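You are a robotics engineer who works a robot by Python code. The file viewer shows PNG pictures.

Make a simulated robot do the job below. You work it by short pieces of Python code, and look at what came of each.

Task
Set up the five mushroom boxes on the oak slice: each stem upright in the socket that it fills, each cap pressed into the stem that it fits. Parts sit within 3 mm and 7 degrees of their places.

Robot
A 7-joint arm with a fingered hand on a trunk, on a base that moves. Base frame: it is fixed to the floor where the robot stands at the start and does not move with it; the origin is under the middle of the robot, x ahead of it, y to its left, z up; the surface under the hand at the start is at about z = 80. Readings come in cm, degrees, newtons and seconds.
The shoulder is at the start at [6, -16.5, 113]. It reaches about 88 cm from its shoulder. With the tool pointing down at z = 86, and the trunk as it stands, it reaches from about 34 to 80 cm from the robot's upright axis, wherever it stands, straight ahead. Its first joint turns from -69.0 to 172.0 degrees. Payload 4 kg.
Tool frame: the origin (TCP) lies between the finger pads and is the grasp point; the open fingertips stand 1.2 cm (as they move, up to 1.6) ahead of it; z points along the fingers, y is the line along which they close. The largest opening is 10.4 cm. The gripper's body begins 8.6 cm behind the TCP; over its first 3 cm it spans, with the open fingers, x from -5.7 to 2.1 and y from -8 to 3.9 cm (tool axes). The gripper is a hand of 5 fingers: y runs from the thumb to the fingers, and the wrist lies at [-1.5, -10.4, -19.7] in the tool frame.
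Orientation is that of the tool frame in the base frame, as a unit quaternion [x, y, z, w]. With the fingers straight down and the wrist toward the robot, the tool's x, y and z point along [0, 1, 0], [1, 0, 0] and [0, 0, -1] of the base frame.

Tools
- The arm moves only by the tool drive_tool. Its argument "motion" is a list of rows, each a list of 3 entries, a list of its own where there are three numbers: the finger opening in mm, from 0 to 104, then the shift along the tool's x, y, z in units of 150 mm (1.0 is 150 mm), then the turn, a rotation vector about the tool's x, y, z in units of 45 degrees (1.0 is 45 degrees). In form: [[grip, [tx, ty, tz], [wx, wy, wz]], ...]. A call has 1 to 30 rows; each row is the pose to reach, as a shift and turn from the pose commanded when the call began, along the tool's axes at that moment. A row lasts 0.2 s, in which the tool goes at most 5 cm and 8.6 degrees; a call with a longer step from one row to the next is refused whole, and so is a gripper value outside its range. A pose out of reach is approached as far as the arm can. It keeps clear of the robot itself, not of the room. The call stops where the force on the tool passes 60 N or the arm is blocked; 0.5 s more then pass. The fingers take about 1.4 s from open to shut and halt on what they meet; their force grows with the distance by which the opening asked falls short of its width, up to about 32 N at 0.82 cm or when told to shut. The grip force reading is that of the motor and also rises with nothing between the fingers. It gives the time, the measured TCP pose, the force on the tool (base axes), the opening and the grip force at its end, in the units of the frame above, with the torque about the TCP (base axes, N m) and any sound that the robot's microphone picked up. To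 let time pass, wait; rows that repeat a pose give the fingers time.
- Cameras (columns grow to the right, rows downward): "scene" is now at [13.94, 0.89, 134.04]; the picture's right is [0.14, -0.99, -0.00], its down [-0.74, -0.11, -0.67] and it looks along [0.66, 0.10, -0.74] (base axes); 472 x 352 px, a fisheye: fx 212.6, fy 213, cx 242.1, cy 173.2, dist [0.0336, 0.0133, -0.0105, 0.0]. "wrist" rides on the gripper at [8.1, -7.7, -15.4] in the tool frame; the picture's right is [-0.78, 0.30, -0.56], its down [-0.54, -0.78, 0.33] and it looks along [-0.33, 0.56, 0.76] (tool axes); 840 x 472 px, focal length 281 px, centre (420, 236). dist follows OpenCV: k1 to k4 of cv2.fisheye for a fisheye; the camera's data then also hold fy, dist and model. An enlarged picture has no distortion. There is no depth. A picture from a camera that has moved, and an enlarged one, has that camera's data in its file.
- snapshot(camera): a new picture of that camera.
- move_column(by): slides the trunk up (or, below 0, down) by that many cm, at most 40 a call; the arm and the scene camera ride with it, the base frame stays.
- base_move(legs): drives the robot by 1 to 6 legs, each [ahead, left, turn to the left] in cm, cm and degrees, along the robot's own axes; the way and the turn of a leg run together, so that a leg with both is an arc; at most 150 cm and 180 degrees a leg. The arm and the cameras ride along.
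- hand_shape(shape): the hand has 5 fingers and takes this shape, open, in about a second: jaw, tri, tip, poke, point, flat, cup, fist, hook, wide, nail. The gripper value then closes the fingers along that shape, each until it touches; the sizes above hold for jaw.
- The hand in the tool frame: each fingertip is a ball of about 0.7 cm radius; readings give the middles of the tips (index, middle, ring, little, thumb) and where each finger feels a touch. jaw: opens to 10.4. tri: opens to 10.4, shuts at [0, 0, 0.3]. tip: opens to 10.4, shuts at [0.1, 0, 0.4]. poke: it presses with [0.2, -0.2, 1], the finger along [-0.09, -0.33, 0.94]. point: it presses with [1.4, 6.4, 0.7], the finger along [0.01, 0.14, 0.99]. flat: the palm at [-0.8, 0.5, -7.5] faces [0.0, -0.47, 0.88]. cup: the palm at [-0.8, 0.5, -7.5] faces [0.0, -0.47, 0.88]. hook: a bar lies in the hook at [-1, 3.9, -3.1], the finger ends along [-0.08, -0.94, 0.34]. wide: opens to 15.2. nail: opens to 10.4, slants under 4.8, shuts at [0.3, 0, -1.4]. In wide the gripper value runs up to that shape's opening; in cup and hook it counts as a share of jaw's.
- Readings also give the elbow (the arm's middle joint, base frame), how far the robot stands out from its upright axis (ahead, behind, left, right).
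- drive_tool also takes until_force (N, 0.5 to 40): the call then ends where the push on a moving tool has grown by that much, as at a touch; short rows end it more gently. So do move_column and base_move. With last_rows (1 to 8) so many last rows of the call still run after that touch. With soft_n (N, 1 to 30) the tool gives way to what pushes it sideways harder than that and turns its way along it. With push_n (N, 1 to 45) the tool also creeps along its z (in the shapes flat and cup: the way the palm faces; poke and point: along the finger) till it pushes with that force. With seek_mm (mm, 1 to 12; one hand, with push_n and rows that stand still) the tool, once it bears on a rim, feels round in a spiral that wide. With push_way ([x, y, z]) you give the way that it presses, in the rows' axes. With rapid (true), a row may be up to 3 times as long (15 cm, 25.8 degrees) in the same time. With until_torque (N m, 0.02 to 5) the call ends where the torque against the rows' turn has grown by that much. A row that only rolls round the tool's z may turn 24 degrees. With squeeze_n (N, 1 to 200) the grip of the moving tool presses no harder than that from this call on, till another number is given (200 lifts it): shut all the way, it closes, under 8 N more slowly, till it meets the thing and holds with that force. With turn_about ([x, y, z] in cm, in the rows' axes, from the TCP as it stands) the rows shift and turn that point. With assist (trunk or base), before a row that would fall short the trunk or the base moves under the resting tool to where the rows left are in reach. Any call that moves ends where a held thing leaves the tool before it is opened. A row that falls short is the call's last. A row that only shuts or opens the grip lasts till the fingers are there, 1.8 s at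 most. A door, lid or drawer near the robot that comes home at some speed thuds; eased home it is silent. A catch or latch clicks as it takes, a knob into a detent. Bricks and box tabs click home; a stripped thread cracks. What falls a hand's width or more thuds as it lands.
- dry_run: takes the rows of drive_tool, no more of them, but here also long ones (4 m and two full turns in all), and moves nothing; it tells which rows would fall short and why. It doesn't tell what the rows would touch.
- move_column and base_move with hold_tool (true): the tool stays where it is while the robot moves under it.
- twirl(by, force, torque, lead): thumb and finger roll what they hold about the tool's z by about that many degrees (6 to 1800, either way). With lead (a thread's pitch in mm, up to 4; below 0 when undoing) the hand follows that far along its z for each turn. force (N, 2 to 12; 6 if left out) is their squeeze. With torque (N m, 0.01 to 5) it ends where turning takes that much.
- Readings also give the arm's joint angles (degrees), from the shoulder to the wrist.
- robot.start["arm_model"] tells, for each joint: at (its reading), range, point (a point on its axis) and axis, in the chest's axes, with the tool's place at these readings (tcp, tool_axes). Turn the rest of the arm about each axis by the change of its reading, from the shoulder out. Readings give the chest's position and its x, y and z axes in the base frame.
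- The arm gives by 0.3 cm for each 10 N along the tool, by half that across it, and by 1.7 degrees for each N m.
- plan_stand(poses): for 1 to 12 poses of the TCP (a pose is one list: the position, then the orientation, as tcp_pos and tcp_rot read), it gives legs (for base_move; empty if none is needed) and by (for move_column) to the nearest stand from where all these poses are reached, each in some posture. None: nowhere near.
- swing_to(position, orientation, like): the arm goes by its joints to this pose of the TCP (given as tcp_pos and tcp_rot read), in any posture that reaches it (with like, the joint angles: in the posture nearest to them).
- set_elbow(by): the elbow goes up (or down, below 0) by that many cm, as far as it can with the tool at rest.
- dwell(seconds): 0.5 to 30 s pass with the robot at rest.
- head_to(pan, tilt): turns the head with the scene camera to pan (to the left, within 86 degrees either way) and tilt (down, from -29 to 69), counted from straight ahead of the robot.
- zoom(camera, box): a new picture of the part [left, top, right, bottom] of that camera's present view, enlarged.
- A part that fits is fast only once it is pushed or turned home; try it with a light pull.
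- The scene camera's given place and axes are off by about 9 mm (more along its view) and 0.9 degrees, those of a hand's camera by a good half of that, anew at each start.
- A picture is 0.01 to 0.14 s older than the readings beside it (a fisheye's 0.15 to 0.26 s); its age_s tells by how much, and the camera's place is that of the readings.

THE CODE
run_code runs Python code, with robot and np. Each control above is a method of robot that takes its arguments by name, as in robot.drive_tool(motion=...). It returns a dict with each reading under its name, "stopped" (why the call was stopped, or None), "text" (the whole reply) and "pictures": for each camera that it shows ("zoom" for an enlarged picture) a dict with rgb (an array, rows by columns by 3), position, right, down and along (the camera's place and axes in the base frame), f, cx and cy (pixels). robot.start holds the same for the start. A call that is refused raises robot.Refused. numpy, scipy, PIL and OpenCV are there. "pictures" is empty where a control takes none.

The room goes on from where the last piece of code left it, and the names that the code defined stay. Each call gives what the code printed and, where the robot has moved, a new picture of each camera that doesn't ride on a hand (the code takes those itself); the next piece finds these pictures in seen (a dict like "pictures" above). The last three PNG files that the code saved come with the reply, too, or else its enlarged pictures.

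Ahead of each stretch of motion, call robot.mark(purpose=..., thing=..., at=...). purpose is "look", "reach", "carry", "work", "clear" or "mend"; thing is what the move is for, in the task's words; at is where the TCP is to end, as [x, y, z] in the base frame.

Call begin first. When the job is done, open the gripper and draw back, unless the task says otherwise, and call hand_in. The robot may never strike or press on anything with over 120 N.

Request:
begin()

```text
The code runs in /workdir/runs/start0.
time_s: 0.0
tcp_pos: [46.86, -17.1, 101.28]
tcp_rot: [0.707, 0.707, -0.001, 0.0]
ft_force: [-0.1, 0.3, -0.3]
moment: [-0.02, -0.02, 0.06]
gripper_width: 10.33
grasp_force: 0.0
shape: jaw
fingertips: [[0.6, 5.81, 0.28], [-1.14, 5.88, 0.36], [-2.74, 5.9, 0.05], [-4.28, 5.74, -1.86], [0.06, -5.9, 0.22]]
joint angles: [54.9, 47.5, -29.6, 130.4, 54.5, -110.9, 51.4]
elbow: [26.28, -41.02, 100.77]
trunk travel left (down, up): [-62.5, 28.5]
robot x, y, heading: [-0.02, 0.21, 0.0]
stands out: [54.6, 24.0, 24.0, 49.0]
chest position: [0.23, -0.35, 113.07]
chest axes: [[1.0, 0.0, -0.0022], [0.0, 1.0, 0.0028], [0.0022, -0.0028, 1.0]]
head pan, tilt: [8.3, 47.9]
at 0 s; pictures: scene
```

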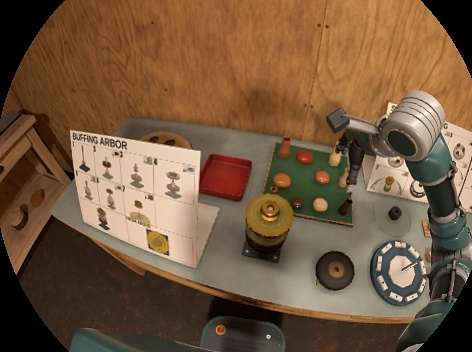

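```python
print(robot.start.keys())
print(robot.start['arm_model'])
from PIL import Image
p=robot.start['pictures']['scene']
print({k:v for k,v in p.items() if k!='rgb'})
z=robot.zoom(camera='scene',box=[250,120,370,230])
z=robot.zoom(camera='scene',box=[110,100,260,210])
w=robot.snapshot(camera='wrist')
Image.fromarray(w['pictures']['wrist']['rgb']).save('w.png')
print({k:v for k,v in w['pictures']['wrist'].items() if k!='rgb'})
```

```text
dict_keys(['stopped', 'text', 'time_s', 'tcp_pos', 'tcp_rot', 'ft_force', 'moment', 'gripper_width', 'grasp_force', 'shape', 'fingertips', 'joint angles', 'elbow', 'trunk travel left (down, up)', 'robot x, y, heading', 'stands out', 'chest position', 'chest axes', 'head pan, tilt', 'pictures', 'arm_model'])
{'at': [54.94, 47.53, -29.59, 130.36, 54.54, -110.89, 51.4], 'range': [[-66.0, 170.0], [-23.0, 147.0], [-147.0, 147.0], [2.0, 144.0], [-164.0, 164.0], [-115.0, 115.0], [-172.0, 172.0]], 'point': [[5.76, -9.19, 0.03], [5.76, -16.19, 0.05], [11.4, -23.72, -3.87], [26.17, -40.63, -12.02], [30.59, -33.81, -5.48], [36.0, -17.85, 8.29], [39.32, -17.87, 3.91]], 'axis': [[0.0, -1.0, 0.0028], [-0.5726, -0.0023, -0.8198], [0.5536, -0.7386, -0.3846], [-0.2431, -0.5851, 0.7737], [0.2484, 0.7335, 0.6327], [0.6228, -0.6212, 0.4756], [0.6045, -0.0039, -0.7966]], 'slides': [False, False, False, False, False, False, False], 'tcp': [46.51, -16.45, -11.41], 'tool_axes': [[-0.0004, 1.0, -0.0052], [1.0, 0.0004, 0.0034], [0.0034, -0.0052, -1.0]]}
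{'position': array([ 13.94,   0.89, 134.04]), 'right': array([ 0.1442, -0.9895, -0.0031]), 'down': array([-0.7353, -0.1051, -0.6695]), 'along': array([ 0.6622,  0.0988, -0.7428]), 'f': 212.6, 'cx': 242.1, 'cy': 173.2, 'fy': 213.0, 'dist': array([ 0.0336,  0.0133, -0.0105,  0.    ]), 'model': 'fisheye', 'age_s': 0.216}
{'position': array([ 39.22,  -8.9 , 116.77]), 'right': array([ 0.297 , -0.7765,  0.5557]), 'down': array([-0.7771, -0.5347, -0.3319]), 'along': array([ 0.5549, -0.3332, -0.7623]), 'f': 280.6, 'cx': 420.0, 'cy': 236.0, 'age_s': 0.019}
at 0 s; pictures: w.png
```

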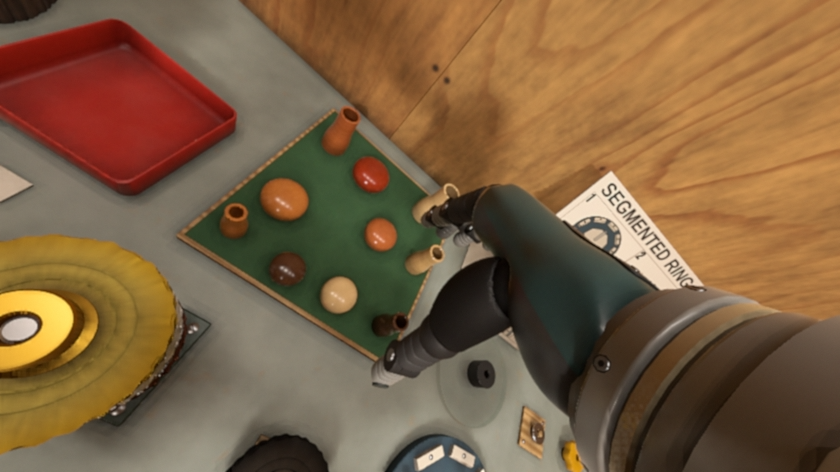

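```python
def zs(cam,box,name):
    z=robot.zoom(camera=cam,box=box)['pictures']['zoom']
    Image.fromarray(z['rgb']).save(name)
    print(name,z['rgb'].shape,{k:v for k,v in z.items() if k!='rgb'})
    return z
za=zs('scene',[255,125,365,230],'a.png')
zb=zs('scene',[115,105,215,185],'b.png')
zc=zs('wrist',[170,90,480,370],'c.png')
```

```text
a.png (472, 472, 3) {'position': array([ 13.94,   0.89, 134.04]), 'right': array([ 0.1442, -0.9895, -0.0031]), 'down': array([-0.7353, -0.1051, -0.6695]), 'along': array([ 0.6622,  0.0988, -0.7428]), 'f': 790.1, 'cx': -48.1, 'cy': 217.0, 'age_s': 0.216}
b.png (472, 472, 3) {'position': array([ 13.94,   0.89, 134.04]), 'right': array([ 0.1442, -0.9895, -0.0031]), 'down': array([-0.7353, -0.1051, -0.6695]), 'along': array([ 0.6622,  0.0988, -0.7428]), 'f': 834.6, 'cx': 579.0, 'cy': 365.1, 'age_s': 0.216}
c.png (472, 840, 3) {'position': array([ 39.22,  -8.9 , 116.77]), 'right': array([ 0.297 , -0.7765,  0.5557]), 'down': array([-0.7771, -0.5347, -0.3319]), 'along': array([ 0.5549, -0.3332, -0.7623]), 'f': 473.1, 'cx': 580.1, 'cy': 246.1, 'age_s': 0.019}
at 0 s; pictures: a.png, b.png, c.png
```

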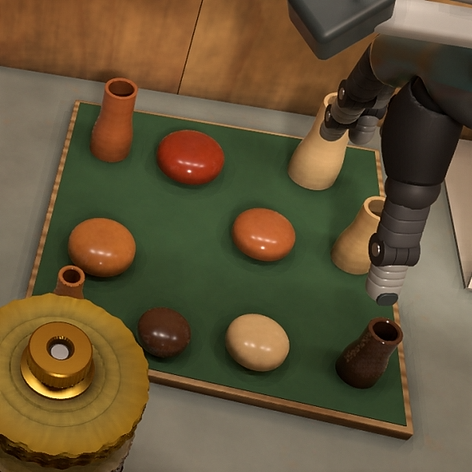

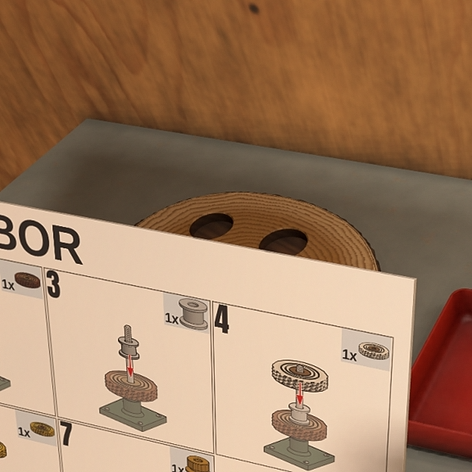

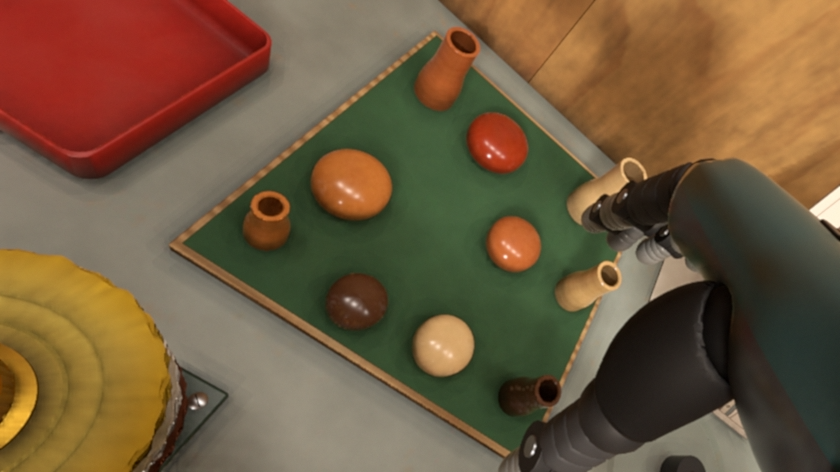

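```python
import cv2
from scipy.spatial.transform import Rotation as Rot
def ray(p,u,v):
    if p.get('model')=='fisheye':
        K=np.array([[p['f'],0,p['cx']],[0,p['fy'],p['cy']],[0,0,1.]])
        x,y=cv2.fisheye.undistortPoints(np.array([[[u,v]]],float),K,np.array(p['dist'],float))[0,0]
    else:
        x=(u-p['cx'])/p['f']; y=(v-p['cy'])/p['f']
    d=x*np.array(p['right'])+y*np.array(p['down'])+np.array(p['along'])
    return np.array(p['position'],float),d/np.linalg.norm(d)
def onz(p,u,v,z):
    o,d=ray(p,u,v); return o+d*(z-o[2])/d[2]
def proj(p,X):
    X=np.atleast_2d(np.array(X,float))-p['position']
    c=np.stack([X@p['right'],X@p['down'],X@p['along']],1)
    if p.get('model')=='fisheye':
        K=np.array([[p['f'],0,p['cx']],[0,p['fy'],p['cy']],[0,0,1.]])
        return cv2.fisheye.distortPoints((c[:,:2]/c[:,2:])[None],K,np.array(p['dist'],float))[0]
    return np.stack([p['f']*c[:,0]/c[:,2]+p['cx'],p['f']*c[:,1]/c[:,2]+p['cy']],1)
def tri(obs):
    A=np.zeros((3,3));b=np.zeros(3)
    R=[ray(*o) for o in obs]
    for o,d in R:
        M=np.eye(3)-np.outer(d,d);A+=M;b+=M@o
    X=np.linalg.solve(A,b)
    return X,[float(np.linalg.norm(np.cross(X-o,d))) for o,d in R]
np.set_printoptions(precision=2,suppress=True)
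for n,a,c in [('stem1 mouth',(121,88),(462,42)),('stem2 mouth',(71,275),(270,205)),('stem5 mouth',(385,329),(548,390)),('red',(190,155),(497,141)),('orangeL',(101,246),(351,183)),('orangeS',(263,233),(513,243)),('brown',(164,332),(356,301)),('cream',(257,341),(443,345)),('matcorner',(78,102),(434,34))]:
    print(n,*tri([(za,*a),(zc,*c)]))
s=robot.start['pictures']['scene']
for n,uv,z in [('table far left',(130,117),80),('table left',(52,211),80),('table front',(230,298),80),('table front',(380,322),80),('table far',(260,134),80),('sign bl',(84,222),80),('sign br',(196,267),80),('sign foot',(220,207),80),('tray',(208,153),82.5),('tray',(252,161),82.5),('tray',(241,197),82.5),('arbor base',(243,255),80.5),('arbor base',(278,262),80.5)]:
    print(n,onz(s,*uv,z))
print(onz(zb,212,226,82.5),onz(zb,283,243,82.5),onz(zb,255,192,82.5))
for z in (95,100,105): print(z,onz(s,70,130,z),onz(s,200,151,z))
print(tri([(s,270,208),(w['pictures']['wrist'],18,329)]))
```

```text
stem1 mouth [66.28 -5.62 92.46] [0.6697999870969673, 0.6697999870969685]
stem2 mouth [50.86 -2.72 87.34] [0.2571915066206881, 0.2571915066207006]
stem5 mouth [ 48.75 -23.63  88.04] [0.5392215472102367, 0.5392215472102295]
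red [ 62.4  -11.42  89.99] [0.1973466394179495, 0.19734663941795497]
orangeL [55.77 -5.09 85.34] [0.21808296268061142, 0.218082962680608]
orangeS [ 56.99 -16.73  87.83] [0.2707624951764345, 0.2707624951764283]
brown [49.06 -9.8  84.36] [0.07442592732332429, 0.07442592732331875]
cream [ 49.06 -16.29  84.63] [0.27391315782232334, 0.27391315782231396]
matcorner [72.39 -2.68 85.57] [0.7111769811988177, 0.7111769811988454]
table far left [92.86 71.71 80.  ]
table left [32.83 76.74 80.  ]
table front [21.82  5.14 80.  ]
table front [ 16.99 -33.76  80.  ]
table far [84.86  3.86 80.  ]
sign bl [32.84 57.43 80.  ]
sign br [28.19 15.18 80.  ]
sign foot [47.58 12.71 80.  ]
tray [67.85 21.35 82.5 ]
tray [65.96  5.18 82.5 ]
tray [50.43  6.7  82.5 ]
arbor base [33.38  3.65 80.5 ]
arbor base [32.55 -5.58 80.5 ]
[72.97 46.01 82.5 ] [71.47 38.13 82.5 ] [78.82 44.05 82.5 ]
95 [62.34 79.52 95.  ] [55.29 18.85 95.  ]
100 [ 56.14  69.45 100.  ] [ 49.99  16.55 100.  ]
105 [ 49.94  59.38 105.  ] [ 44.7   14.25 105.  ]
(array([37.87, -1.54, 97.21]), [0.32287101089346165, 0.3228710108934554])
at 0 s; pictures: none, as the robot has not moved
```

```python
import pickle
PICS={}
STATE={'r':robot.start}
def zp(cam,box,name,save=False):
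    r=robot.zoom(camera=cam,box=[float(b) for b in box])
    z=dict(r['pictures']['zoom']); z['cam']=cam
    st=STATE['r']
    for k in ('tcp_pos','tcp_rot','chest position','chest axes','head pan, tilt','robot x, y, heading'):
        z[k]=r.get(k,st.get(k))
    PICS[name]=z
    if save: Image.fromarray(z['rgb']).save(name+'.png')
    return z
def sheet(names,out,cols=3,crop=None):
    ims=[PICS[n]['rgb'] if isinstance(n,str) else n for n in names]
    if crop: ims=[i[crop[1]:crop[3],crop[0]:crop[2]] for i in ims]
    h=max(i.shape[0] for i in ims); w_=max(i.shape[1] for i in ims)
    rows=(len(ims)+cols-1)//cols
    S=np.zeros((rows*h,cols*w_,3),np.uint8)
    for k,i in enumerate(ims): S[(k//cols)*h:(k//cols)*h+i.shape[0],(k%cols)*w_:(k%cols)*w_+i.shape[1]]=i
    Image.fromarray(S).save(out)
zp('scene',[255,125,325,195],'s0_a');zp('scene',[300,130,370,200],'s0_b');zp('scene',[255,165,325,235],'s0_c');zp('scene',[300,165,370,235],'s0_d')
zp('wrist',[280,90,420,169],'w0_a');zp('wrist',[190,170,330,249],'w0_b');zp('wrist',[330,175,470,254],'w0_c');zp('wrist',[240,240,380,319],'w0_d');zp('wrist',[340,270,480,349],'w0_e');zp('wrist',[340,215,480,294],'w0_f')
sheet(['s0_a','s0_b','s0_c','s0_d'],'a.png',2)
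sheet(['w0_a','w0_b','w0_c','w0_d','w0_e','w0_f'],'b.png',2)
print({k:v for k,v in PICS['s0_a'].items() if k!='rgb'})
print(robot.zoom(camera='scene',box=[0,0,472,352]).keys())
```

```text
{'position': array([ 13.94,   0.89, 134.04]), 'right': array([ 0.14, -0.99, -0.  ]), 'down': array([-0.74, -0.11, -0.67]), 'along': array([ 0.66,  0.1 , -0.74]), 'f': 1330.8, 'cx': -81.0, 'cy': 324.5, 'age_s': 0.216, 'cam': 'scene', 'tcp_pos': [46.86, -17.1, 101.28], 'tcp_rot': [0.707, 0.707, -0.001, 0.0], 'chest position': [0.23, -0.35, 113.07], 'chest axes': [[1.0, 0.0, -0.0022], [0.0, 1.0, 0.0028], [0.0022, -0.0028, 1.0]], 'head pan, tilt': [8.3, 47.9], 'robot x, y, heading': [-0.02, 0.21, 0.0]}
dict_keys(['stopped', 'text', '0.52 times; it has an f, cx and cy of its own', 'pictures'])
at 0 s; pictures: a.png, b.png
```

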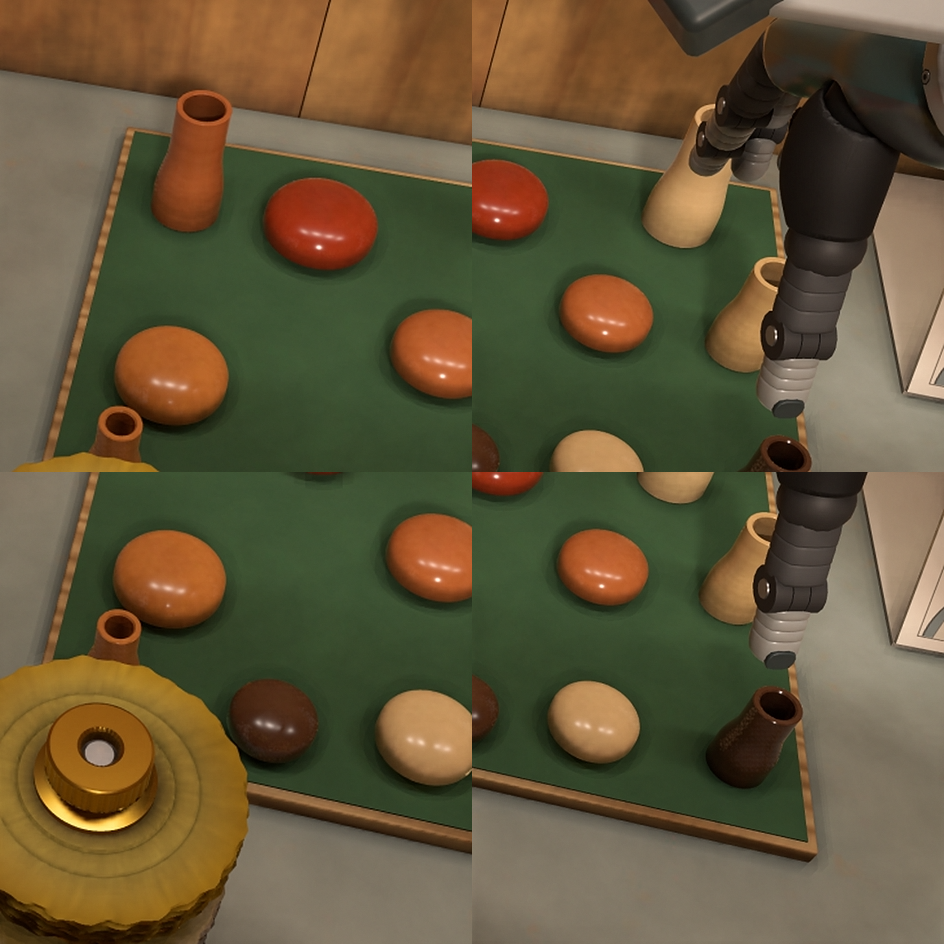

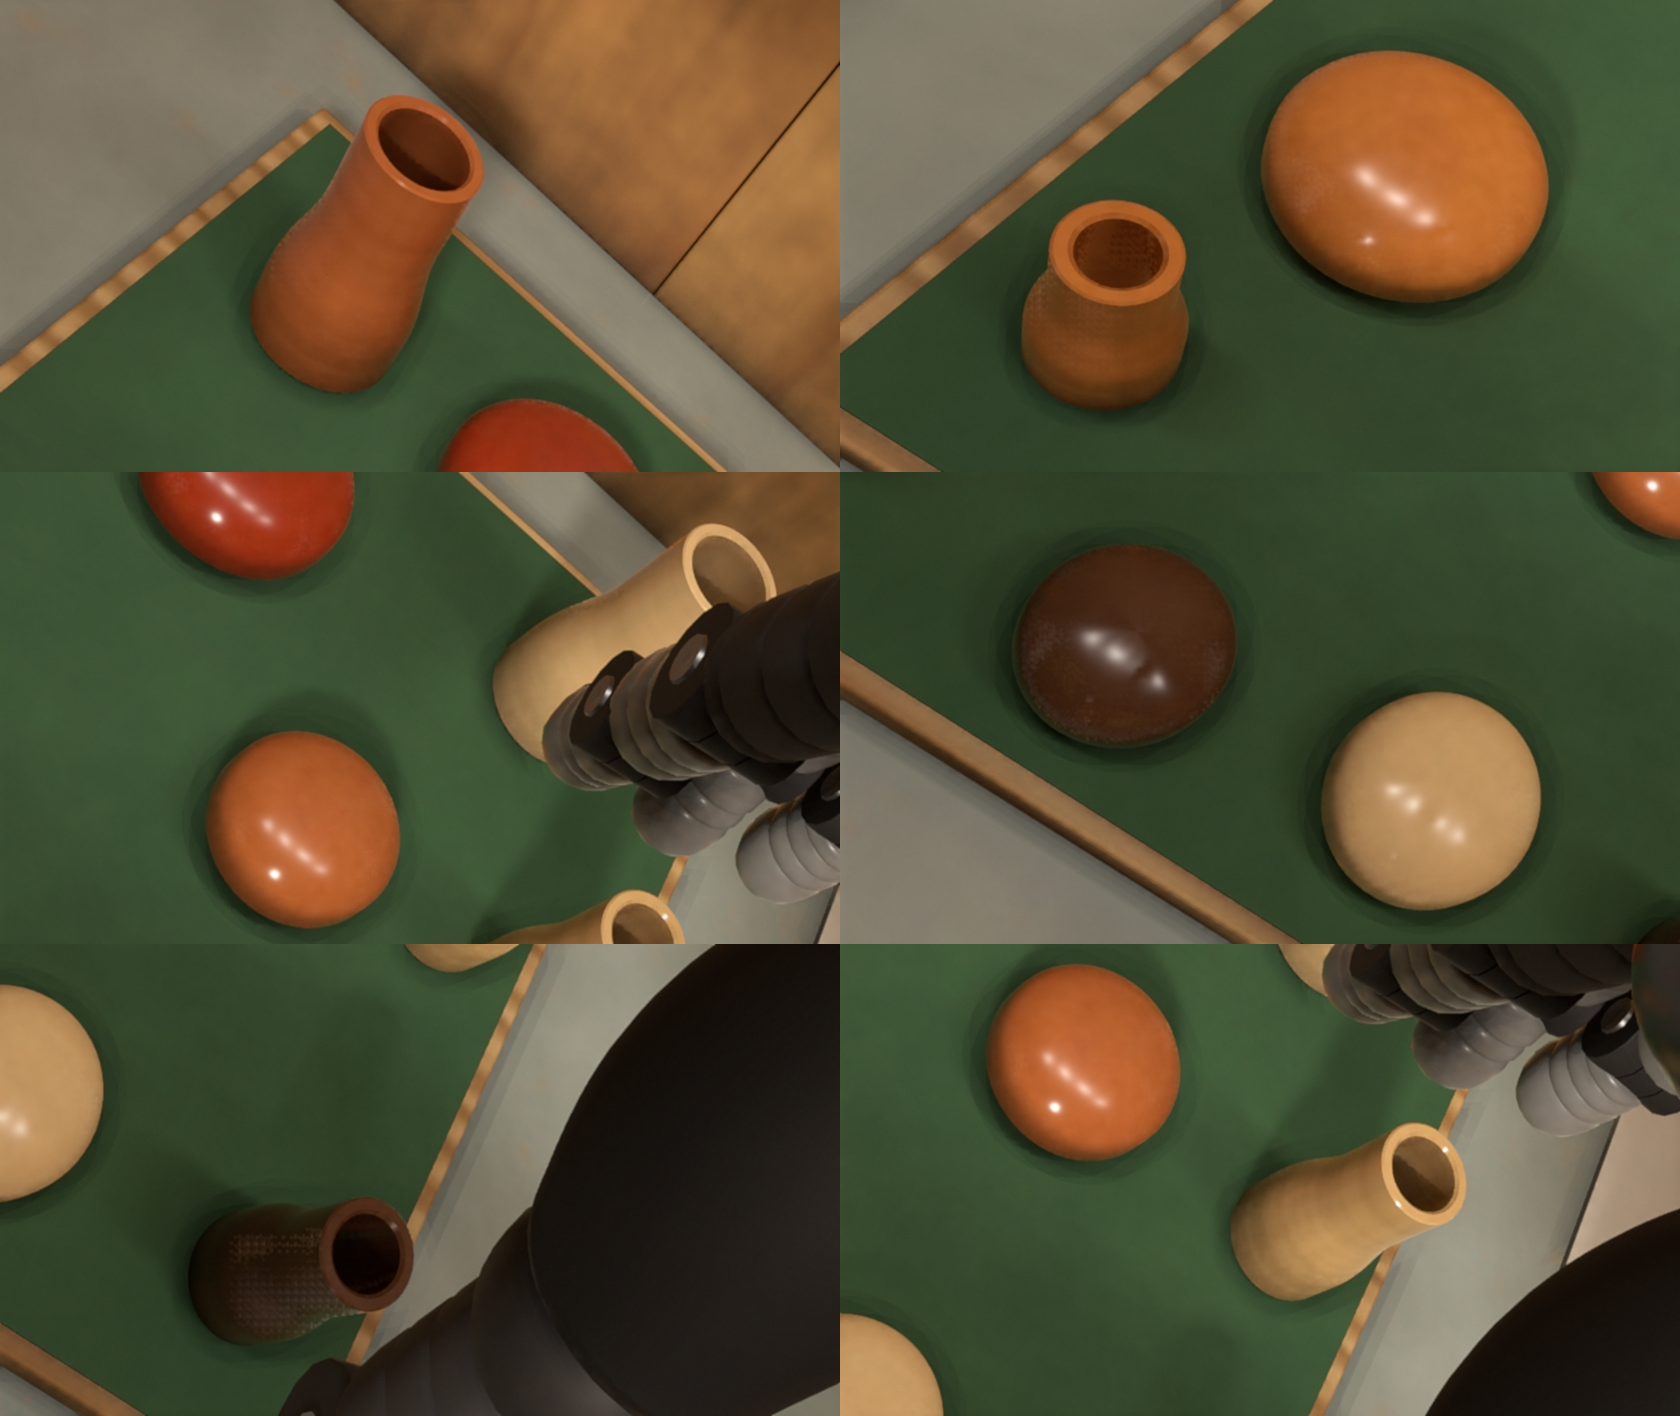

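```python
for n,uv in [('A base',(110,145)),('B base',(315,170)),('C base',(355,250)),('D base',(363,367))]:
    print(n,onz(za,*uv,81))
for n,uv in [('A',(438,92)),('E',(266,232)),('B',(590,208)),('C',(576,293)),('D',(520,398))]:
    print(n,onz(zc,*uv,81))
for n,a,c in [('red',(190,155),(497,141)),('orangeL',(101,246),(351,183)),('orangeS',(263,233),(513,243)),('brown',(164,332),(356,301)),('cream',(257,341),(443,345))]:
    print(n,onz(za,*a,83),onz(zc,*c,83))
for uv in [(78,102),(381,151),(413,434)]: print(onz(za,*uv,81))
for uv in [(434,34),(170,245)]: print(onz(zc,*uv,81))
def qdown(yaw):
    # yaw: direction of tool y (thumb->fingers) in the base frame, degrees
    y=np.array([np.cos(np.radians(yaw)),np.sin(np.radians(yaw)),0]);z=np.array([0,0,-1.]);x=np.cross(y,z)
    return Rot.from_matrix(np.stack([x,y,z],1))
poses=[[73,-6,88]+list(qdown(0).as_quat()),[68,-26,88]+list(qdown(-15).as_quat()),[52,-25,86]+list(qdown(-15).as_quat()),[53,-3,85]+list(qdown(0).as_quat()),[73,46,89]+list(qdown(45).as_quat()),[62,48,89]+list(qdown(45).as_quat())]
print(robot.plan_stand(poses=[[float(v) for v in p] for p in poses])['text'])
```

```text
A base [72.86 -6.08 81.  ]
B base [ 72.09 -25.44  81.  ]
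C base [ 62.36 -27.3   81.  ]
D base [ 50.31 -25.64  81.  ]
A [70.53 -5.67 81.  ]
E [51.37 -2.58 81.  ]
B [ 70.04 -24.04  81.  ]
C [ 60.47 -25.87  81.  ]
D [ 49.41 -24.37  81.  ]
red [ 70.31 -13.22  83.  ] [ 68.23 -12.25  83.  ]
orangeL [57.97 -5.21 83.  ] [56.83 -5.   83.  ]
orangeS [ 61.38 -18.85  83.  ] [ 60.07 -17.74  83.  ]
brown [ 49.98 -10.16  83.  ] [49.5  -9.77 83.  ]
cream [ 50.16 -17.13  83.  ] [ 49.64 -16.38  83.  ]
[79.   -2.71 81.  ]
[ 75.71 -32.22  81.  ]
[ 45.04 -28.1   81.  ]
[76.2  -2.23 81.  ]
[47.83  0.92 81.  ]
legs: [[15.0, 30.0, 0.0]]
by: 0.0
at 0 s; pictures: scene
```

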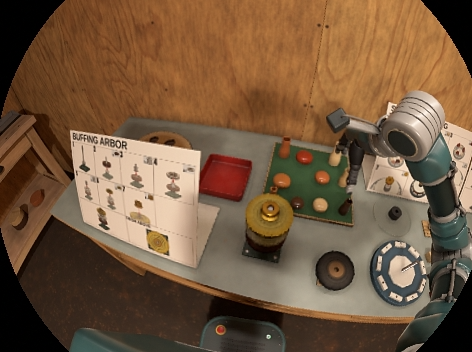

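```python
pts=np.array([onz(zb,u,v,82.5) for u,v in [(135,224),(160,207),(200,196),(245,191),(300,198),(345,217),(372,247),(380,268)]])
def circ(P):
    A=np.c_[2*P[:,:2],np.ones(len(P))];c=np.linalg.lstsq(A,(P[:,:2]**2).sum(1),rcond=None)[0]
    r=np.sqrt(c[2]+c[0]**2+c[1]**2);return c[:2],r,np.std(np.linalg.norm(P[:,:2]-c[:2],axis=1))
print(circ(pts))
for z in (20,30,40): print('base',onz(s,245,318,z),onz(s,203,330,z),onz(s,285,335,z))
print('sign2',onz(s,366,190,80),onz(s,388,102,107),onz(w['pictures']['wrist'],612,172,107),tri([(s,388,102),(w['pictures']['wrist'],612,172)]))
zp('scene',[340,80,472,212],'t1',True)
zp('scene',[40,200,300,352],'t2',True)
AM=robot.start['arm_model']
AT=np.array(AM['at']);PT=np.array(AM['point']);AX=np.array(AM['axis']);AX/=np.linalg.norm(AX,axis=1)[:,None];RG=np.array(AM['range'])
T0=np.array(AM['tcp']);R0=np.array(AM['tool_axes']).T
def fk(q):
    R=np.eye(3);t=np.zeros(3);P=[]
    for i in range(7):
        P.append(R@PT[i]+t)
        Ri=Rot.from_rotvec(AX[i]*np.radians(q[i]-AT[i])).as_matrix()
        t=R@(PT[i]-Ri@PT[i])+t;R=R@Ri
    return R@T0+t,R@R0,np.array(P)
print(fk(AT))
```

```text
(array([64.43, 41.91]), np.float64(14.64136779471585), np.float64(0.31490401591329226))
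base [21.43  0.9  20.  ] [11.76 20.1  20.  ] [ 14.82 -19.53  20.  ]
base [20.78  0.9  30.  ] [11.95 18.41 30.  ] [ 14.74 -17.74  30.  ]
base [20.12  0.9  40.  ] [12.14 16.73 40.  ] [ 14.67 -15.95  40.  ]
sign2 [ 60.42 -36.36  80.  ] [ 75.65 -38.12 107.  ] [ 69.05 -32.58 107.  ] (array([ 84.59, -44.31, 102.48]), [0.6574636926829377, 0.6574636926829571])
(array([ 46.51, -16.45, -11.41]), array([[-0.  ,  1.  ,  0.  ],
       [ 1.  ,  0.  , -0.01],
       [-0.01,  0.  , -1.  ]]), array([[  5.76,  -9.19,   0.03],
       [  5.76, -16.19,   0.05],
       [ 11.4 , -23.72,  -3.87],
       [ 26.17, -40.63, -12.02],
       [ 30.59, -33.81,  -5.48],
       [ 36.  , -17.85,   8.29],
       [ 39.32, -17.87,   3.91]]))
at 0 s; pictures: t1.png, t2.png
```

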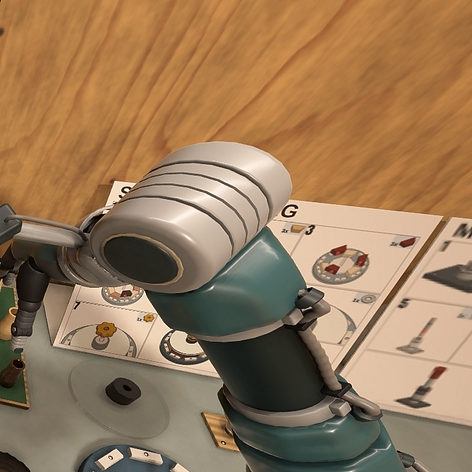

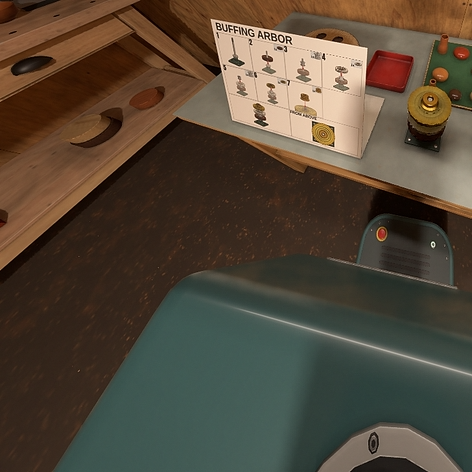

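```python
from scipy.optimize import least_squares
SH=PT[1];LU=np.linalg.norm(PT[3]-SH);LF=np.linalg.norm(PT[5]-PT[3]);WT=R0.T@(PT[5]-T0)
print(LU,LF,WT)
def seg_d(a,b,P):
    t=np.clip((P-a)@(b-a)/((b-a)@(b-a)),0,1);return np.linalg.norm(P-(a+t[:,None]*(b-a)),axis=1).min()
S1=np.array([np.array([42.8,13.4,107])*(1-u)*v+np.array([47.7,55.7,107])*u*v+np.array([28.2,15.2,80])*(1-u)*(1-v)+np.array([32.8,57.4,80])*u*(1-v) for u in np.linspace(0,1,30) for v in np.linspace(0,1,12)])
ARB=np.array([[37.5+r*np.cos(a),-1.5+r*np.sin(a),z] for a in np.linspace(0,6.28,16) for r,z in ((7,95),(2,99))])
def elbow_at(sh,wr,ang):
    d=np.linalg.norm(wr-sh)
    if d>LU+LF-0.3: return None
    n=(wr-sh)/d;a=(LU**2-LF**2+d*d)/(2*d);h=np.sqrt(LU**2-a*a)
    right=np.cross(n,[0,0,1]);right/=np.linalg.norm(right);up=np.cross(right,n)
    return sh+a*n+h*(np.cos(np.radians(ang))*right+np.sin(np.radians(ang))*up)
print('start swivel',[(a,elbow_at(SH,PT[5],a)) for a in (-30,-40)])
tg={'A':([71,-6,89],-5),'B':([70.5,-24.5,89],-20),'D':([49.5,-25,87],-20),'E':([51.5,-2.6,86],0),'sl_far':([73,46,90],50),'sl_left':([64,51,90],50),'sl_near':([57,42,90],50)}
for bx,by,hd,dz in [(8,25,0,10),(8,25,0,15),(8,18,20,15),(6,20,20,12),(10,28,0,15)]:
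    Rb=Rot.from_euler('z',hd,degrees=True).as_matrix();sh=Rb@SH+[bx,by,113+dz]
    print((bx,by,hd,dz),sh)
    for n,(p_,yaw) in tg.items():
        wr=np.array(p_)+qdown(yaw).apply(WT);o=f'  {n} d={np.linalg.norm(wr-sh):.1f}'
        for a in (-35,0,20):
            e=elbow_at(sh,wr,a)
            if e is not None:o+=f' | e{e.round()} s{min(seg_d(e,wr,S1),seg_d(sh,e,S1)):.1f} a{min(seg_d(e,wr,ARB),seg_d(sh,e,ARB)):.1f}'
        print(o)
```

```text
34.052409606370006 32.06327182306884 [ -1.5  -10.44 -19.73]
start swivel [(-30, array([ 25.33, -42.45,  -9.29])), (-40, array([ 26.57, -39.61, -13.29]))]
(8, 25, 0, 10) [ 13.76   8.81 123.05]
  A d=51.2 | e[ 30. -14. 104.] s23.7 a10.9 | e[ 32. -19. 116.] s25.6 a18.0 | e[ 34. -19. 122.] s26.0 a20.5
  B d=57.7 | e[ 29. -17. 107.] s28.8 a15.6 | e[ 29. -21. 116.] s31.1 a22.2 | e[ 31. -21. 121.] s31.5 a24.5
  D d=43.7 | e[  8. -17. 101.] s33.4 a17.3 | e[  8. -24. 114.] s33.5 a18.7 | e[ 11. -25. 122.] s33.5 a18.7
  E d=34.8 | e[ 12. -16.  99.] s17.6 a6.3 | e[ 17. -24. 113.] s17.6 a7.2 | e[ 22. -24. 122.] s17.6 a7.2
  sl_far d=62.1 | e[ 45.  15. 110.] s3.2 a18.2 | e[ 47.  13. 116.] s9.8 a22.2 | e[ 47.  14. 120.] s13.3 a25.1
  sl_left d=57.2 | e[ 43.  14. 107.] s0.5 a15.2 | e[ 47.  13. 116.] s9.7 a22.0 | e[ 47.  14. 122.] s11.7 a26.1
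  sl_near d=46.7 | e[ 41.   3. 103.] s2.3 a5.8 | e[ 46.   2. 116.] s6.9 a18.4 | e[ 48.   4. 124.] s6.9 a25.0
(8, 25, 0, 15) [ 13.76   8.81 128.05]
  A d=52.8 | e[ 29. -13. 107.] s23.3 a11.8 | e[ 32. -18. 118.] s25.5 a18.6 | e[ 35. -18. 124.] s26.0 a20.8
  B d=59.1 | e[ 29. -16. 110.] s29.7 a17.2 | e[ 30. -20. 118.] s32.5 a23.0 | e[ 31. -20. 123.] s33.1 a25.1
  D d=45.8 | e[  8. -15. 105.] s35.6 a17.5 | e[  9. -23. 117.] s36.2 a18.7 | e[ 12. -25. 124.] s36.2 a18.7
  E d=37.5 | e[ 11. -14. 103.] s17.6 a6.7 | e[ 17. -23. 116.] s17.6 a7.2 | e[ 23. -24. 123.] s17.6 a7.2
  sl_far d=63.4 | e[ 44.  16. 113.] s6.4 a21.6 | e[ 46.  15. 119.] s11.7 a25.2 | e[ 46.  16. 122.] s14.1 a27.9
  sl_left d=58.6 | e[ 42.  14. 110.] s3.2 a18.0 | e[ 46.  14. 119.] s10.5 a24.7 | e[ 47.  16. 124.] s11.9 a28.9
  sl_near d=48.4 | e[ 40.   3. 106.] s0.8 a8.2 | e[ 46.   3. 118.] s6.9 a20.7 | e[ 48.   5. 125.] s6.9 a27.5
(8, 18, 20, 15) [ 18.95   4.76 128.05]
  A d=47.2 | e[ 31. -18. 106.] s25.0 a13.2 | e[ 35. -24. 118.] s26.6 a20.0 | e[ 38. -23. 125.] s26.7 a21.4
  B d=53.0 | e[ 28. -21. 107.] s30.4 a17.9 | e[ 30. -26. 118.] s32.4 a24.8 | e[ 32. -26. 124.] s32.7 a26.6
  D d=40.3 | e[  8. -16. 104.] s32.9 a17.6 | e[  9. -26. 117.] s33.0 a18.7 | e[ 13. -29. 124.] s33.0 a18.7
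  E d=32.6 | e[ 12. -18. 104.] s17.6 a6.8 | e[ 21. -27. 116.] s17.6 a7.2 | e[ 28. -28. 123.] s17.6 a7.2
  sl_far d=61.1 | e[ 48.  12. 112.] s6.9 a19.0 | e[ 51.  11. 119.] s13.8 a24.2 | e[ 52.  12. 123.] s17.1 a27.3
  sl_left d=57.3 | e[ 47.  12. 110.] s4.5 a17.5 | e[ 51.  12. 119.] s12.2 a24.5 | e[ 51.  14. 124.] s12.5 a28.3
  sl_near d=46.8 | e[ 45.   2. 106.] s4.3 a9.3 | e[ 51.   2. 118.] s6.9 a22.3 | e[ 53.   5. 126.] s6.9 a28.0
(6, 20, 20, 12) [ 16.95   6.76 125.05]
  A d=48.4 | e[ 30. -17. 104.] s24.6 a11.9 | e[ 33. -22. 116.] s26.2 a19.3 | e[ 36. -21. 124.] s26.5 a21.0
  B d=54.6 | e[ 28. -19. 106.] s29.3 a16.6 | e[ 29. -24. 117.] s31.3 a23.6 | e[ 31. -24. 123.] s31.6 a25.8
  D d=41.3 | e[  8. -17. 102.] s32.2 a17.4 | e[  8. -25. 115.] s32.2 a18.7 | e[ 12. -27. 123.] s32.2 a18.7
  E d=32.7 | e[ 12. -17. 101.] s17.6 a6.5 | e[ 19. -25. 114.] s17.6 a7.2 | e[ 25. -26. 122.] s17.6 a7.2
  sl_far d=60.8 | e[ 47.  12. 110.] s4.7 a17.8 | e[ 50.  11. 117.] s11.8 a22.6 | e[ 50.  13. 121.] s15.2 a25.8
  sl_left d=56.6 | e[ 46.  13. 108.] s2.2 a15.9 | e[ 50.  12. 117.] s11.5 a22.8 | e[ 50.  14. 123.] s12.4 a26.8
  sl_near d=46.0 | e[ 43.   3. 104.] s3.5 a7.3 | e[ 50.   2. 117.] s6.9 a20.2 | e[ 51.   5. 125.] s6.9 a26.2
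(10, 28, 0, 15) [ 15.76  11.81 128.05]
  A d=52.1 | e[ 29. -12. 107.] s22.5 a10.9 | e[ 31. -17. 118.] s25.1 a18.2 | e[ 34. -17. 124.] s25.7 a20.8
  B d=59.3 | e[ 29. -14. 110.] s27.4 a16.2 | e[ 30. -18. 118.] s30.3 a22.4 | e[ 32. -18. 123.] s31.1 a24.7
  D d=46.9 | e[  9. -12. 105.] s33.4 a16.9 | e[  9. -20. 117.] s34.3 a18.7 | e[ 12. -22. 124.] s34.3 a18.7
  E d=37.3 | e[ 10. -11. 103.] s17.6 a6.6 | e[ 15. -20. 116.] s17.6 a7.2 | e[ 21. -22. 123.] s17.6 a7.2
  sl_far d=60.4 | e[ 45.  14. 111.] s4.9 a19.2 | e[ 48.  13. 119.] s12.7 a24.9 | e[ 49.  14. 123.] s16.3 a28.6
  sl_left d=55.4 | e[ 44.  14. 109.] s2.0 a16.6 | e[ 48.  13. 118.] s11.4 a24.9 | e[ 49.  15. 124.] s12.4 a29.7
  sl_near d=45.4 | e[ 40.   3. 106.] s1.0 a7.6 | e[ 47.   2. 118.] s6.9 a21.0 | e[ 49.   5. 126.] s6.9 a28.1
at 0 s; pictures: none, as the robot has not moved
```

```python
def show(r,keys=('stopped','time_s','tcp_pos','tcp_rot','ft_force','moment','gripper_width','grasp_force','joint angles','elbow')):
    STATE['r']=r
    print(' | '.join(f"{k}={r.get(k)}" for k in keys))
robot.mark(purpose='reach',thing='stand between the mushroom parts and the oak slice',at=[55.7,16.6,118.3])
r=robot.move_column(by=17)
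STATE['r']=r
print(r['text'])
def snap(cam,name,save=True):
    r=robot.snapshot(camera=cam);z=dict(r['pictures'][cam]);z['cam']=cam
    for k in ('tcp_pos','tcp_rot','chest position','chest axes','head pan, tilt','robot x, y, heading'):
        z[k]=STATE['r'].get(k)
    PICS[name]=z
    if save: Image.fromarray(z['rgb']).save(name+'.png')
    return z
snap('scene','s1',False);snap('wrist','w1')
zp('scene',[135,135,215,215],'s1_sl',True)
```

```text
time_s: 2.6
tcp_pos: [46.92, -16.96, 118.11]
tcp_rot: [0.707, 0.707, 0.0, -0.001]
ft_force: [0.9, 0.5, 0.0]
moment: [0.0, -0.02, 0.02]
gripper_width: 10.33
grasp_force: 0.1
shape: jaw
fingertips: [[0.6, 5.81, 0.28], [-1.14, 5.88, 0.36], [-2.74, 5.9, 0.05], [-4.28, 5.74, -1.86], [0.06, -5.9, 0.22]]
joint angles: [54.8, 47.5, -29.5, 130.4, 54.6, -110.9, 51.4]
elbow: [26.75, -40.74, 117.78]
trunk travel left (down, up): [-79.5, 11.5]
robot x, y, heading: [-0.02, 0.21, 0.0]
stands out: [54.6, 24.0, 24.0, 49.0]
chest position: [0.33, -0.37, 129.94]
chest axes: [[1.0, 0.0, -0.0022], [0.0, 1.0, 0.0029], [0.0022, -0.0029, 1.0]]
head pan, tilt: [8.3, 47.9]
at 3 s; pictures: scene, w1.png, s1_sl.png
```

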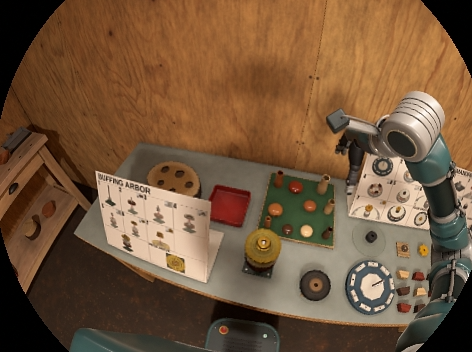

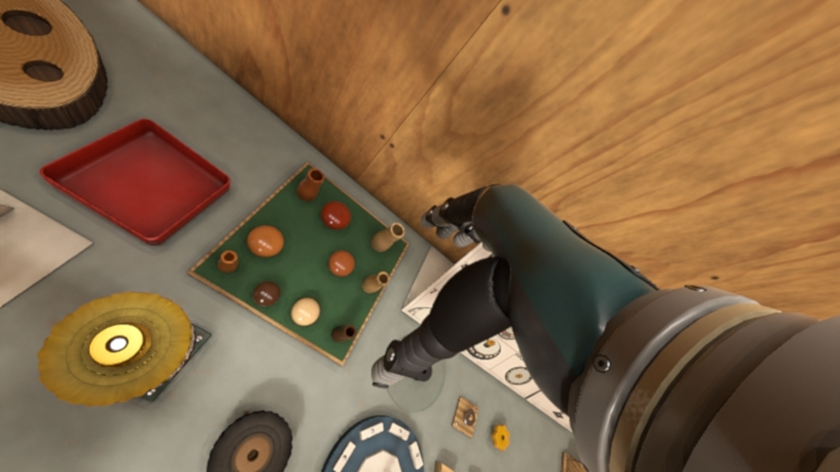

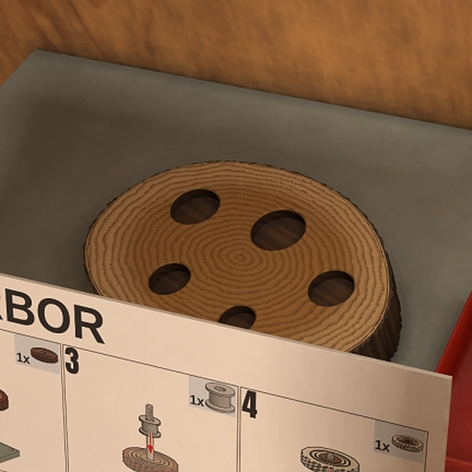

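```python
zp('scene',[258,165,338,245],'s1_m',True)
zp('wrist',[0,0,140,79],'w1_sl');zp('wrist',[0,55,140,134],'w1_sl2')
zp('wrist',[255,155,395,234],'w1_a');zp('wrist',[185,210,325,289],'w1_b');zp('wrist',[305,215,445,294],'w1_c');zp('wrist',[240,275,400,365],'w1_d')
sheet(['w1_a','w1_b','w1_c','w1_d','w1_sl','w1_sl2'],'b.png',2)
s1=PICS['s1'];w1=PICS['w1'];w0=w['pictures']['wrist']
print('sign TR',tri([(s,200,151),(s1,211,201)]),'TL',tri([(s,70,130),(s1,96,170)]))
print('sock far L',tri([(zb,212,226),(PICS['s1_sl'],195,207)]),'far R',tri([(zb,283,243),(PICS['s1_sl'],278,230)]))
print('far R w/ wrist',tri([(zb,283,243),(PICS['s1_sl'],278,230),(w1,26,22)]),tri([(PICS['s1_sl'],332,289),(w1,43,71)]))
print('arbor',tri([(s,270,208),(s1,264,243),(w0,18,329),(w1,118,344)]))
print('sign2 BL',tri([(s,366,190),(s1,347,215),(w1,402,309)]))
print('mat corner',tri([(w0,177,236),(w1,188,271)]),tri([(w0,334,109),(w1,307,163)]))
```

```text
sign TR (array([ 42.85,  13.28, 106.81]), [0.1521201275384396, 0.15212012753843085]) TL (array([ 47.26,  54.5 , 107.36]), [0.26978489648764564, 0.2697848964876355])
sock far L (array([69.41, 43.22, 85.63]), [0.05839647800251372, 0.05839647800249072]) far R (array([67.83, 35.68, 85.8 ]), [0.0748321893435535, 0.07483218934354971])
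far R w/ wrist (array([67.21, 35.17, 85.95]), [0.3984870064630251, 0.46647770035970243, 0.8461318271570385]) (array([62.56, 29.37, 85.23]), [0.5675412463660785, 0.5675412463660848])
arbor (array([37.84, -1.58, 97.09]), [0.39862855877741593, 0.10151933534026633, 0.25143185727389317, 0.15258664092969934])
sign2 BL (array([ 58.79, -34.34,  82.21]), [0.5703205872285465, 0.2928448955990846, 0.6752209723917708])
mat corner (array([49.  ,  2.07, 76.28]), [0.11595735031179426, 0.1159573503117863]) (array([77.39, -1.99, 80.15]), [0.0375299349611554, 0.037529934961156475])
at 3 s; pictures: s1_m.png, b.png
```

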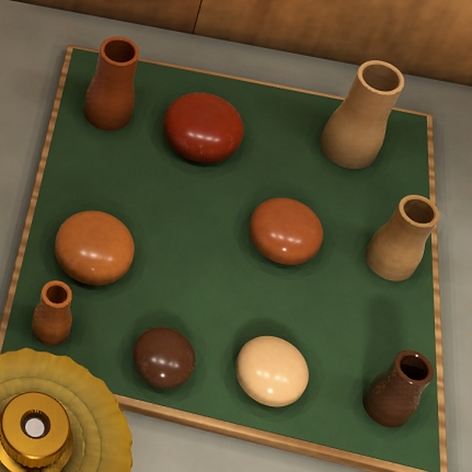

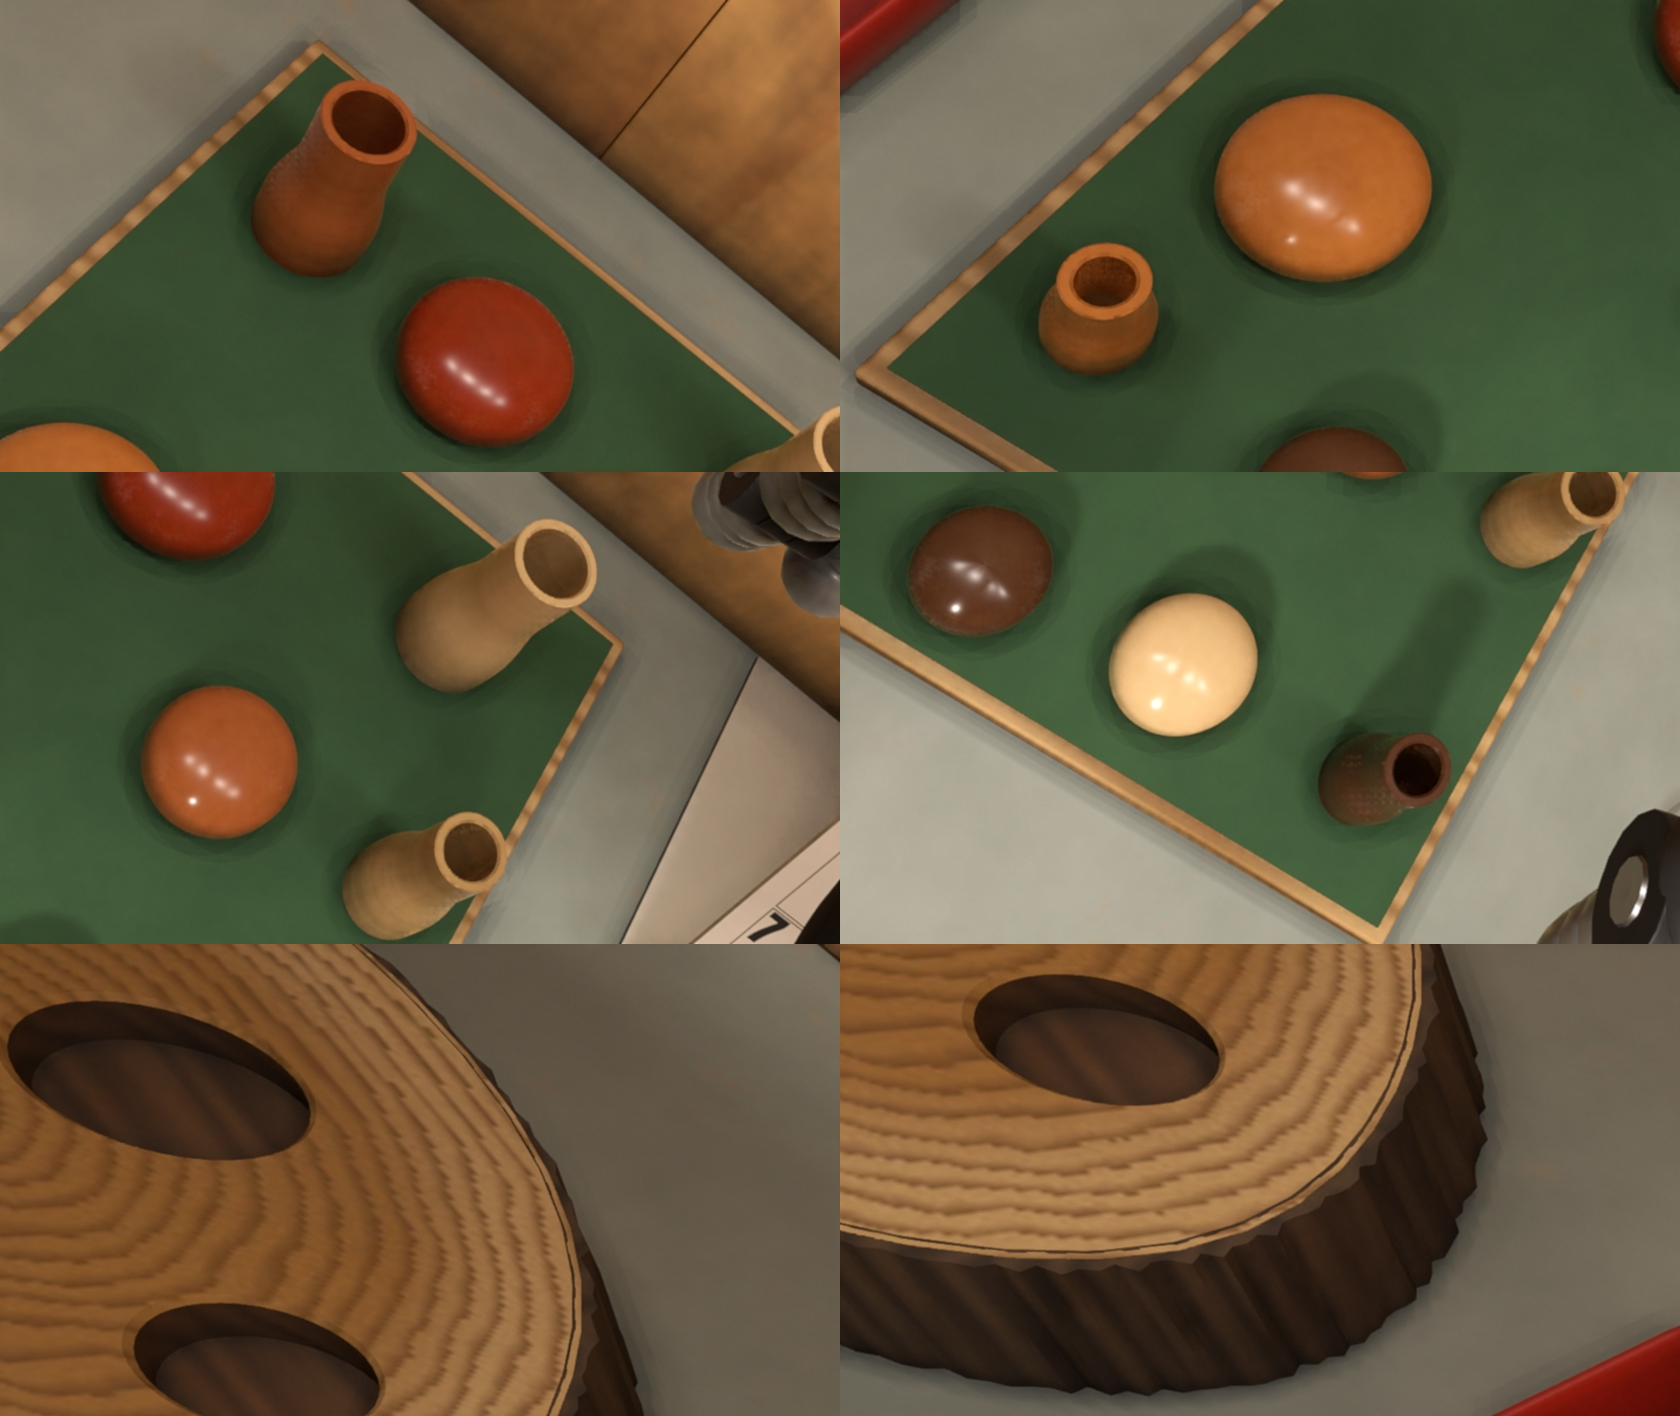

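```python
p=PICS['s1_sl']
SOCK0={n:onz(p,u,v,85.6) for n,(u,v) in {'FL':(195,207),'FR':(278,230),'R':(332,289),'L':(169,279),'N':(237,320)}.items()}
print(SOCK0)
def ik(pos,R,chest,Rc,ang,q0=None):
    pc=Rc.T@(np.array(pos)-chest);Rt=Rc.T@R
    e=elbow_at(SH,pc+Rt@WT,ang)
    if e is None: return None
    def f(q):
        t,Rr,P=fk(q)
        return np.r_[t-pc,20*Rot.from_matrix(Rr@Rt.T).as_rotvec(),0.5*(P[3]-e)]
    r=least_squares(f,AT if q0 is None else q0,x_scale=30)
    return r.x,r.cost,Rc@e+chest
tg={'A':([71,-6,89],20),'B':([70.5,-24.5,89],0),'D':([49.5,-25,87],0),'D2':([49.5,-25,87],45),'E':([51.5,-2.6,86],90),'FL':([69,43,93],60),'FR':([67.5,35.5,93],60),'L':([61,43,92],90),'R':([62.5,29.5,92],90),'N':([56.5,36,91],110)}
for bx,by,hd in [(7,21,18)]:
    Rc=Rot.from_euler('z',hd,degrees=True).as_matrix();ch=np.array([bx,by,130.])
    for n,(p_,yaw) in tg.items():
        for a in (-30,0):
            o=ik(p_,qdown(yaw).as_matrix(),ch,Rc,a)
            if o is None: print(n,'none');continue
            wr=np.array(p_)+qdown(yaw).apply(WT)
            print(n,a,o[0].round(),round(o[1],2),o[2].round(),'sign',round(seg_d(o[2],wr,S1),1),'arb',round(seg_d(o[2],wr,ARB),1))
print(RG.T)
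```

```text
{'FL': array([69.48, 43.2 , 85.6 ]), 'FR': array([68.04, 35.73, 85.6 ]), 'R': array([62.89, 29.64, 85.6 ]), 'L': array([62.07, 42.21, 85.6 ]), 'N': array([59.08, 35.65, 85.6 ])}
A -30 [  7.  52.  -2.  82.  57. -54.  -8.] 0.0 [ 30. -17. 110.] sign 27.5 arb 15.6
A 0 [ 21.  70. -38.  82.  71. -36.   4.] 0.0 [ 33. -21. 119.] sign 29.6 arb 21.1
B -30 [  2.  56.  12.  64.  62. -51. -13.] 0.0 [ 29. -19. 112.] sign 34.8 arb 20.0
B 0 [  3.  71. -15.  64.  81. -35.  -5.] 0.0 [ 30. -22. 119.] sign 38.0 arb 25.3
D -30 [-38.  33.  49.  98.  60. -55. -19.] 0.0 [  9. -17. 108.] sign 38.9 arb 20.3
D 0 [-59.  49.  42.  98.  69. -35.  -5.] 0.0 [  9. -23. 118.] sign 40.1 arb 21.6
D2 -30 [-31.  43.  48.  79.  87. -76. -74.] 0.0 [ 14. -19. 109.] sign 41.5 arb 23.3
D2 0 [-51.  57.  39.  79. 111. -56. -77.] 0.0 [ 15. -24. 118.] sign 44.8 arb 26.9
E -30 [-15.  46.  15.  95.  85. -83. -81.] 0.0 [ 21. -18. 107.] sign 27.7 arb 13.2
E 0 [-20.  68.  -2.  95. 105. -60. -83.] 0.0 [ 25. -23. 117.] sign 28.4 arb 16.1
FL -30 [ 57.  19. -62.  68.  57. -55.  -2.] 0.0 [ 47.   7. 113.] sign 9.3 arb 17.5
FL 0 [ 74.  23. -93.  68.  75. -39.   8.] 0.0 [ 50.   6. 121.] sign 16.3 arb 25.5
FR -30 [ 50.  30. -56.  82.  57. -57.  -3.] 0.0 [ 45.  -0. 112.] sign 10.9 arb 13.7
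FR 0 [ 71.  36. -91.  82.  71. -39.   9.] 0.0 [ 49.  -2. 121.] sign 16.6 arb 23.9
L -30 [ 54.  22. -62.  75.  74. -60. -33.] 0.0 [ 46.   5. 112.] sign 8.6 arb 15.5
L 0 [ 72.  26. -94.  75.  96. -41. -31.] 0.0 [ 50.   4. 120.] sign 15.4 arb 24.5
R -30 [ 43.  37. -49.  85.  79. -66. -43.] 0.0 [ 43.  -5. 111.] sign 12.8 arb 12.4
R 0 [ 67.  45. -88.  85. 100. -45. -43.] 0.0 [ 47.  -7. 120.] sign 17.1 arb 22.5
N -30 [ 47.  30. -57.  84.  83. -69. -54.] 0.0 [ 44.  -0. 110.] sign 9.3 arb 12.4
N 0 [ 69.  35. -92.  84. 106. -49. -56.] 0.0 [ 49.  -1. 120.] sign 14.8 arb 22.8
[[ -66.  -23. -147.    2. -164. -115. -172.]
 [ 170.  147.  147.  144.  164.  115.  172.]]
at 3 s; pictures: none, as the robot has not moved
```

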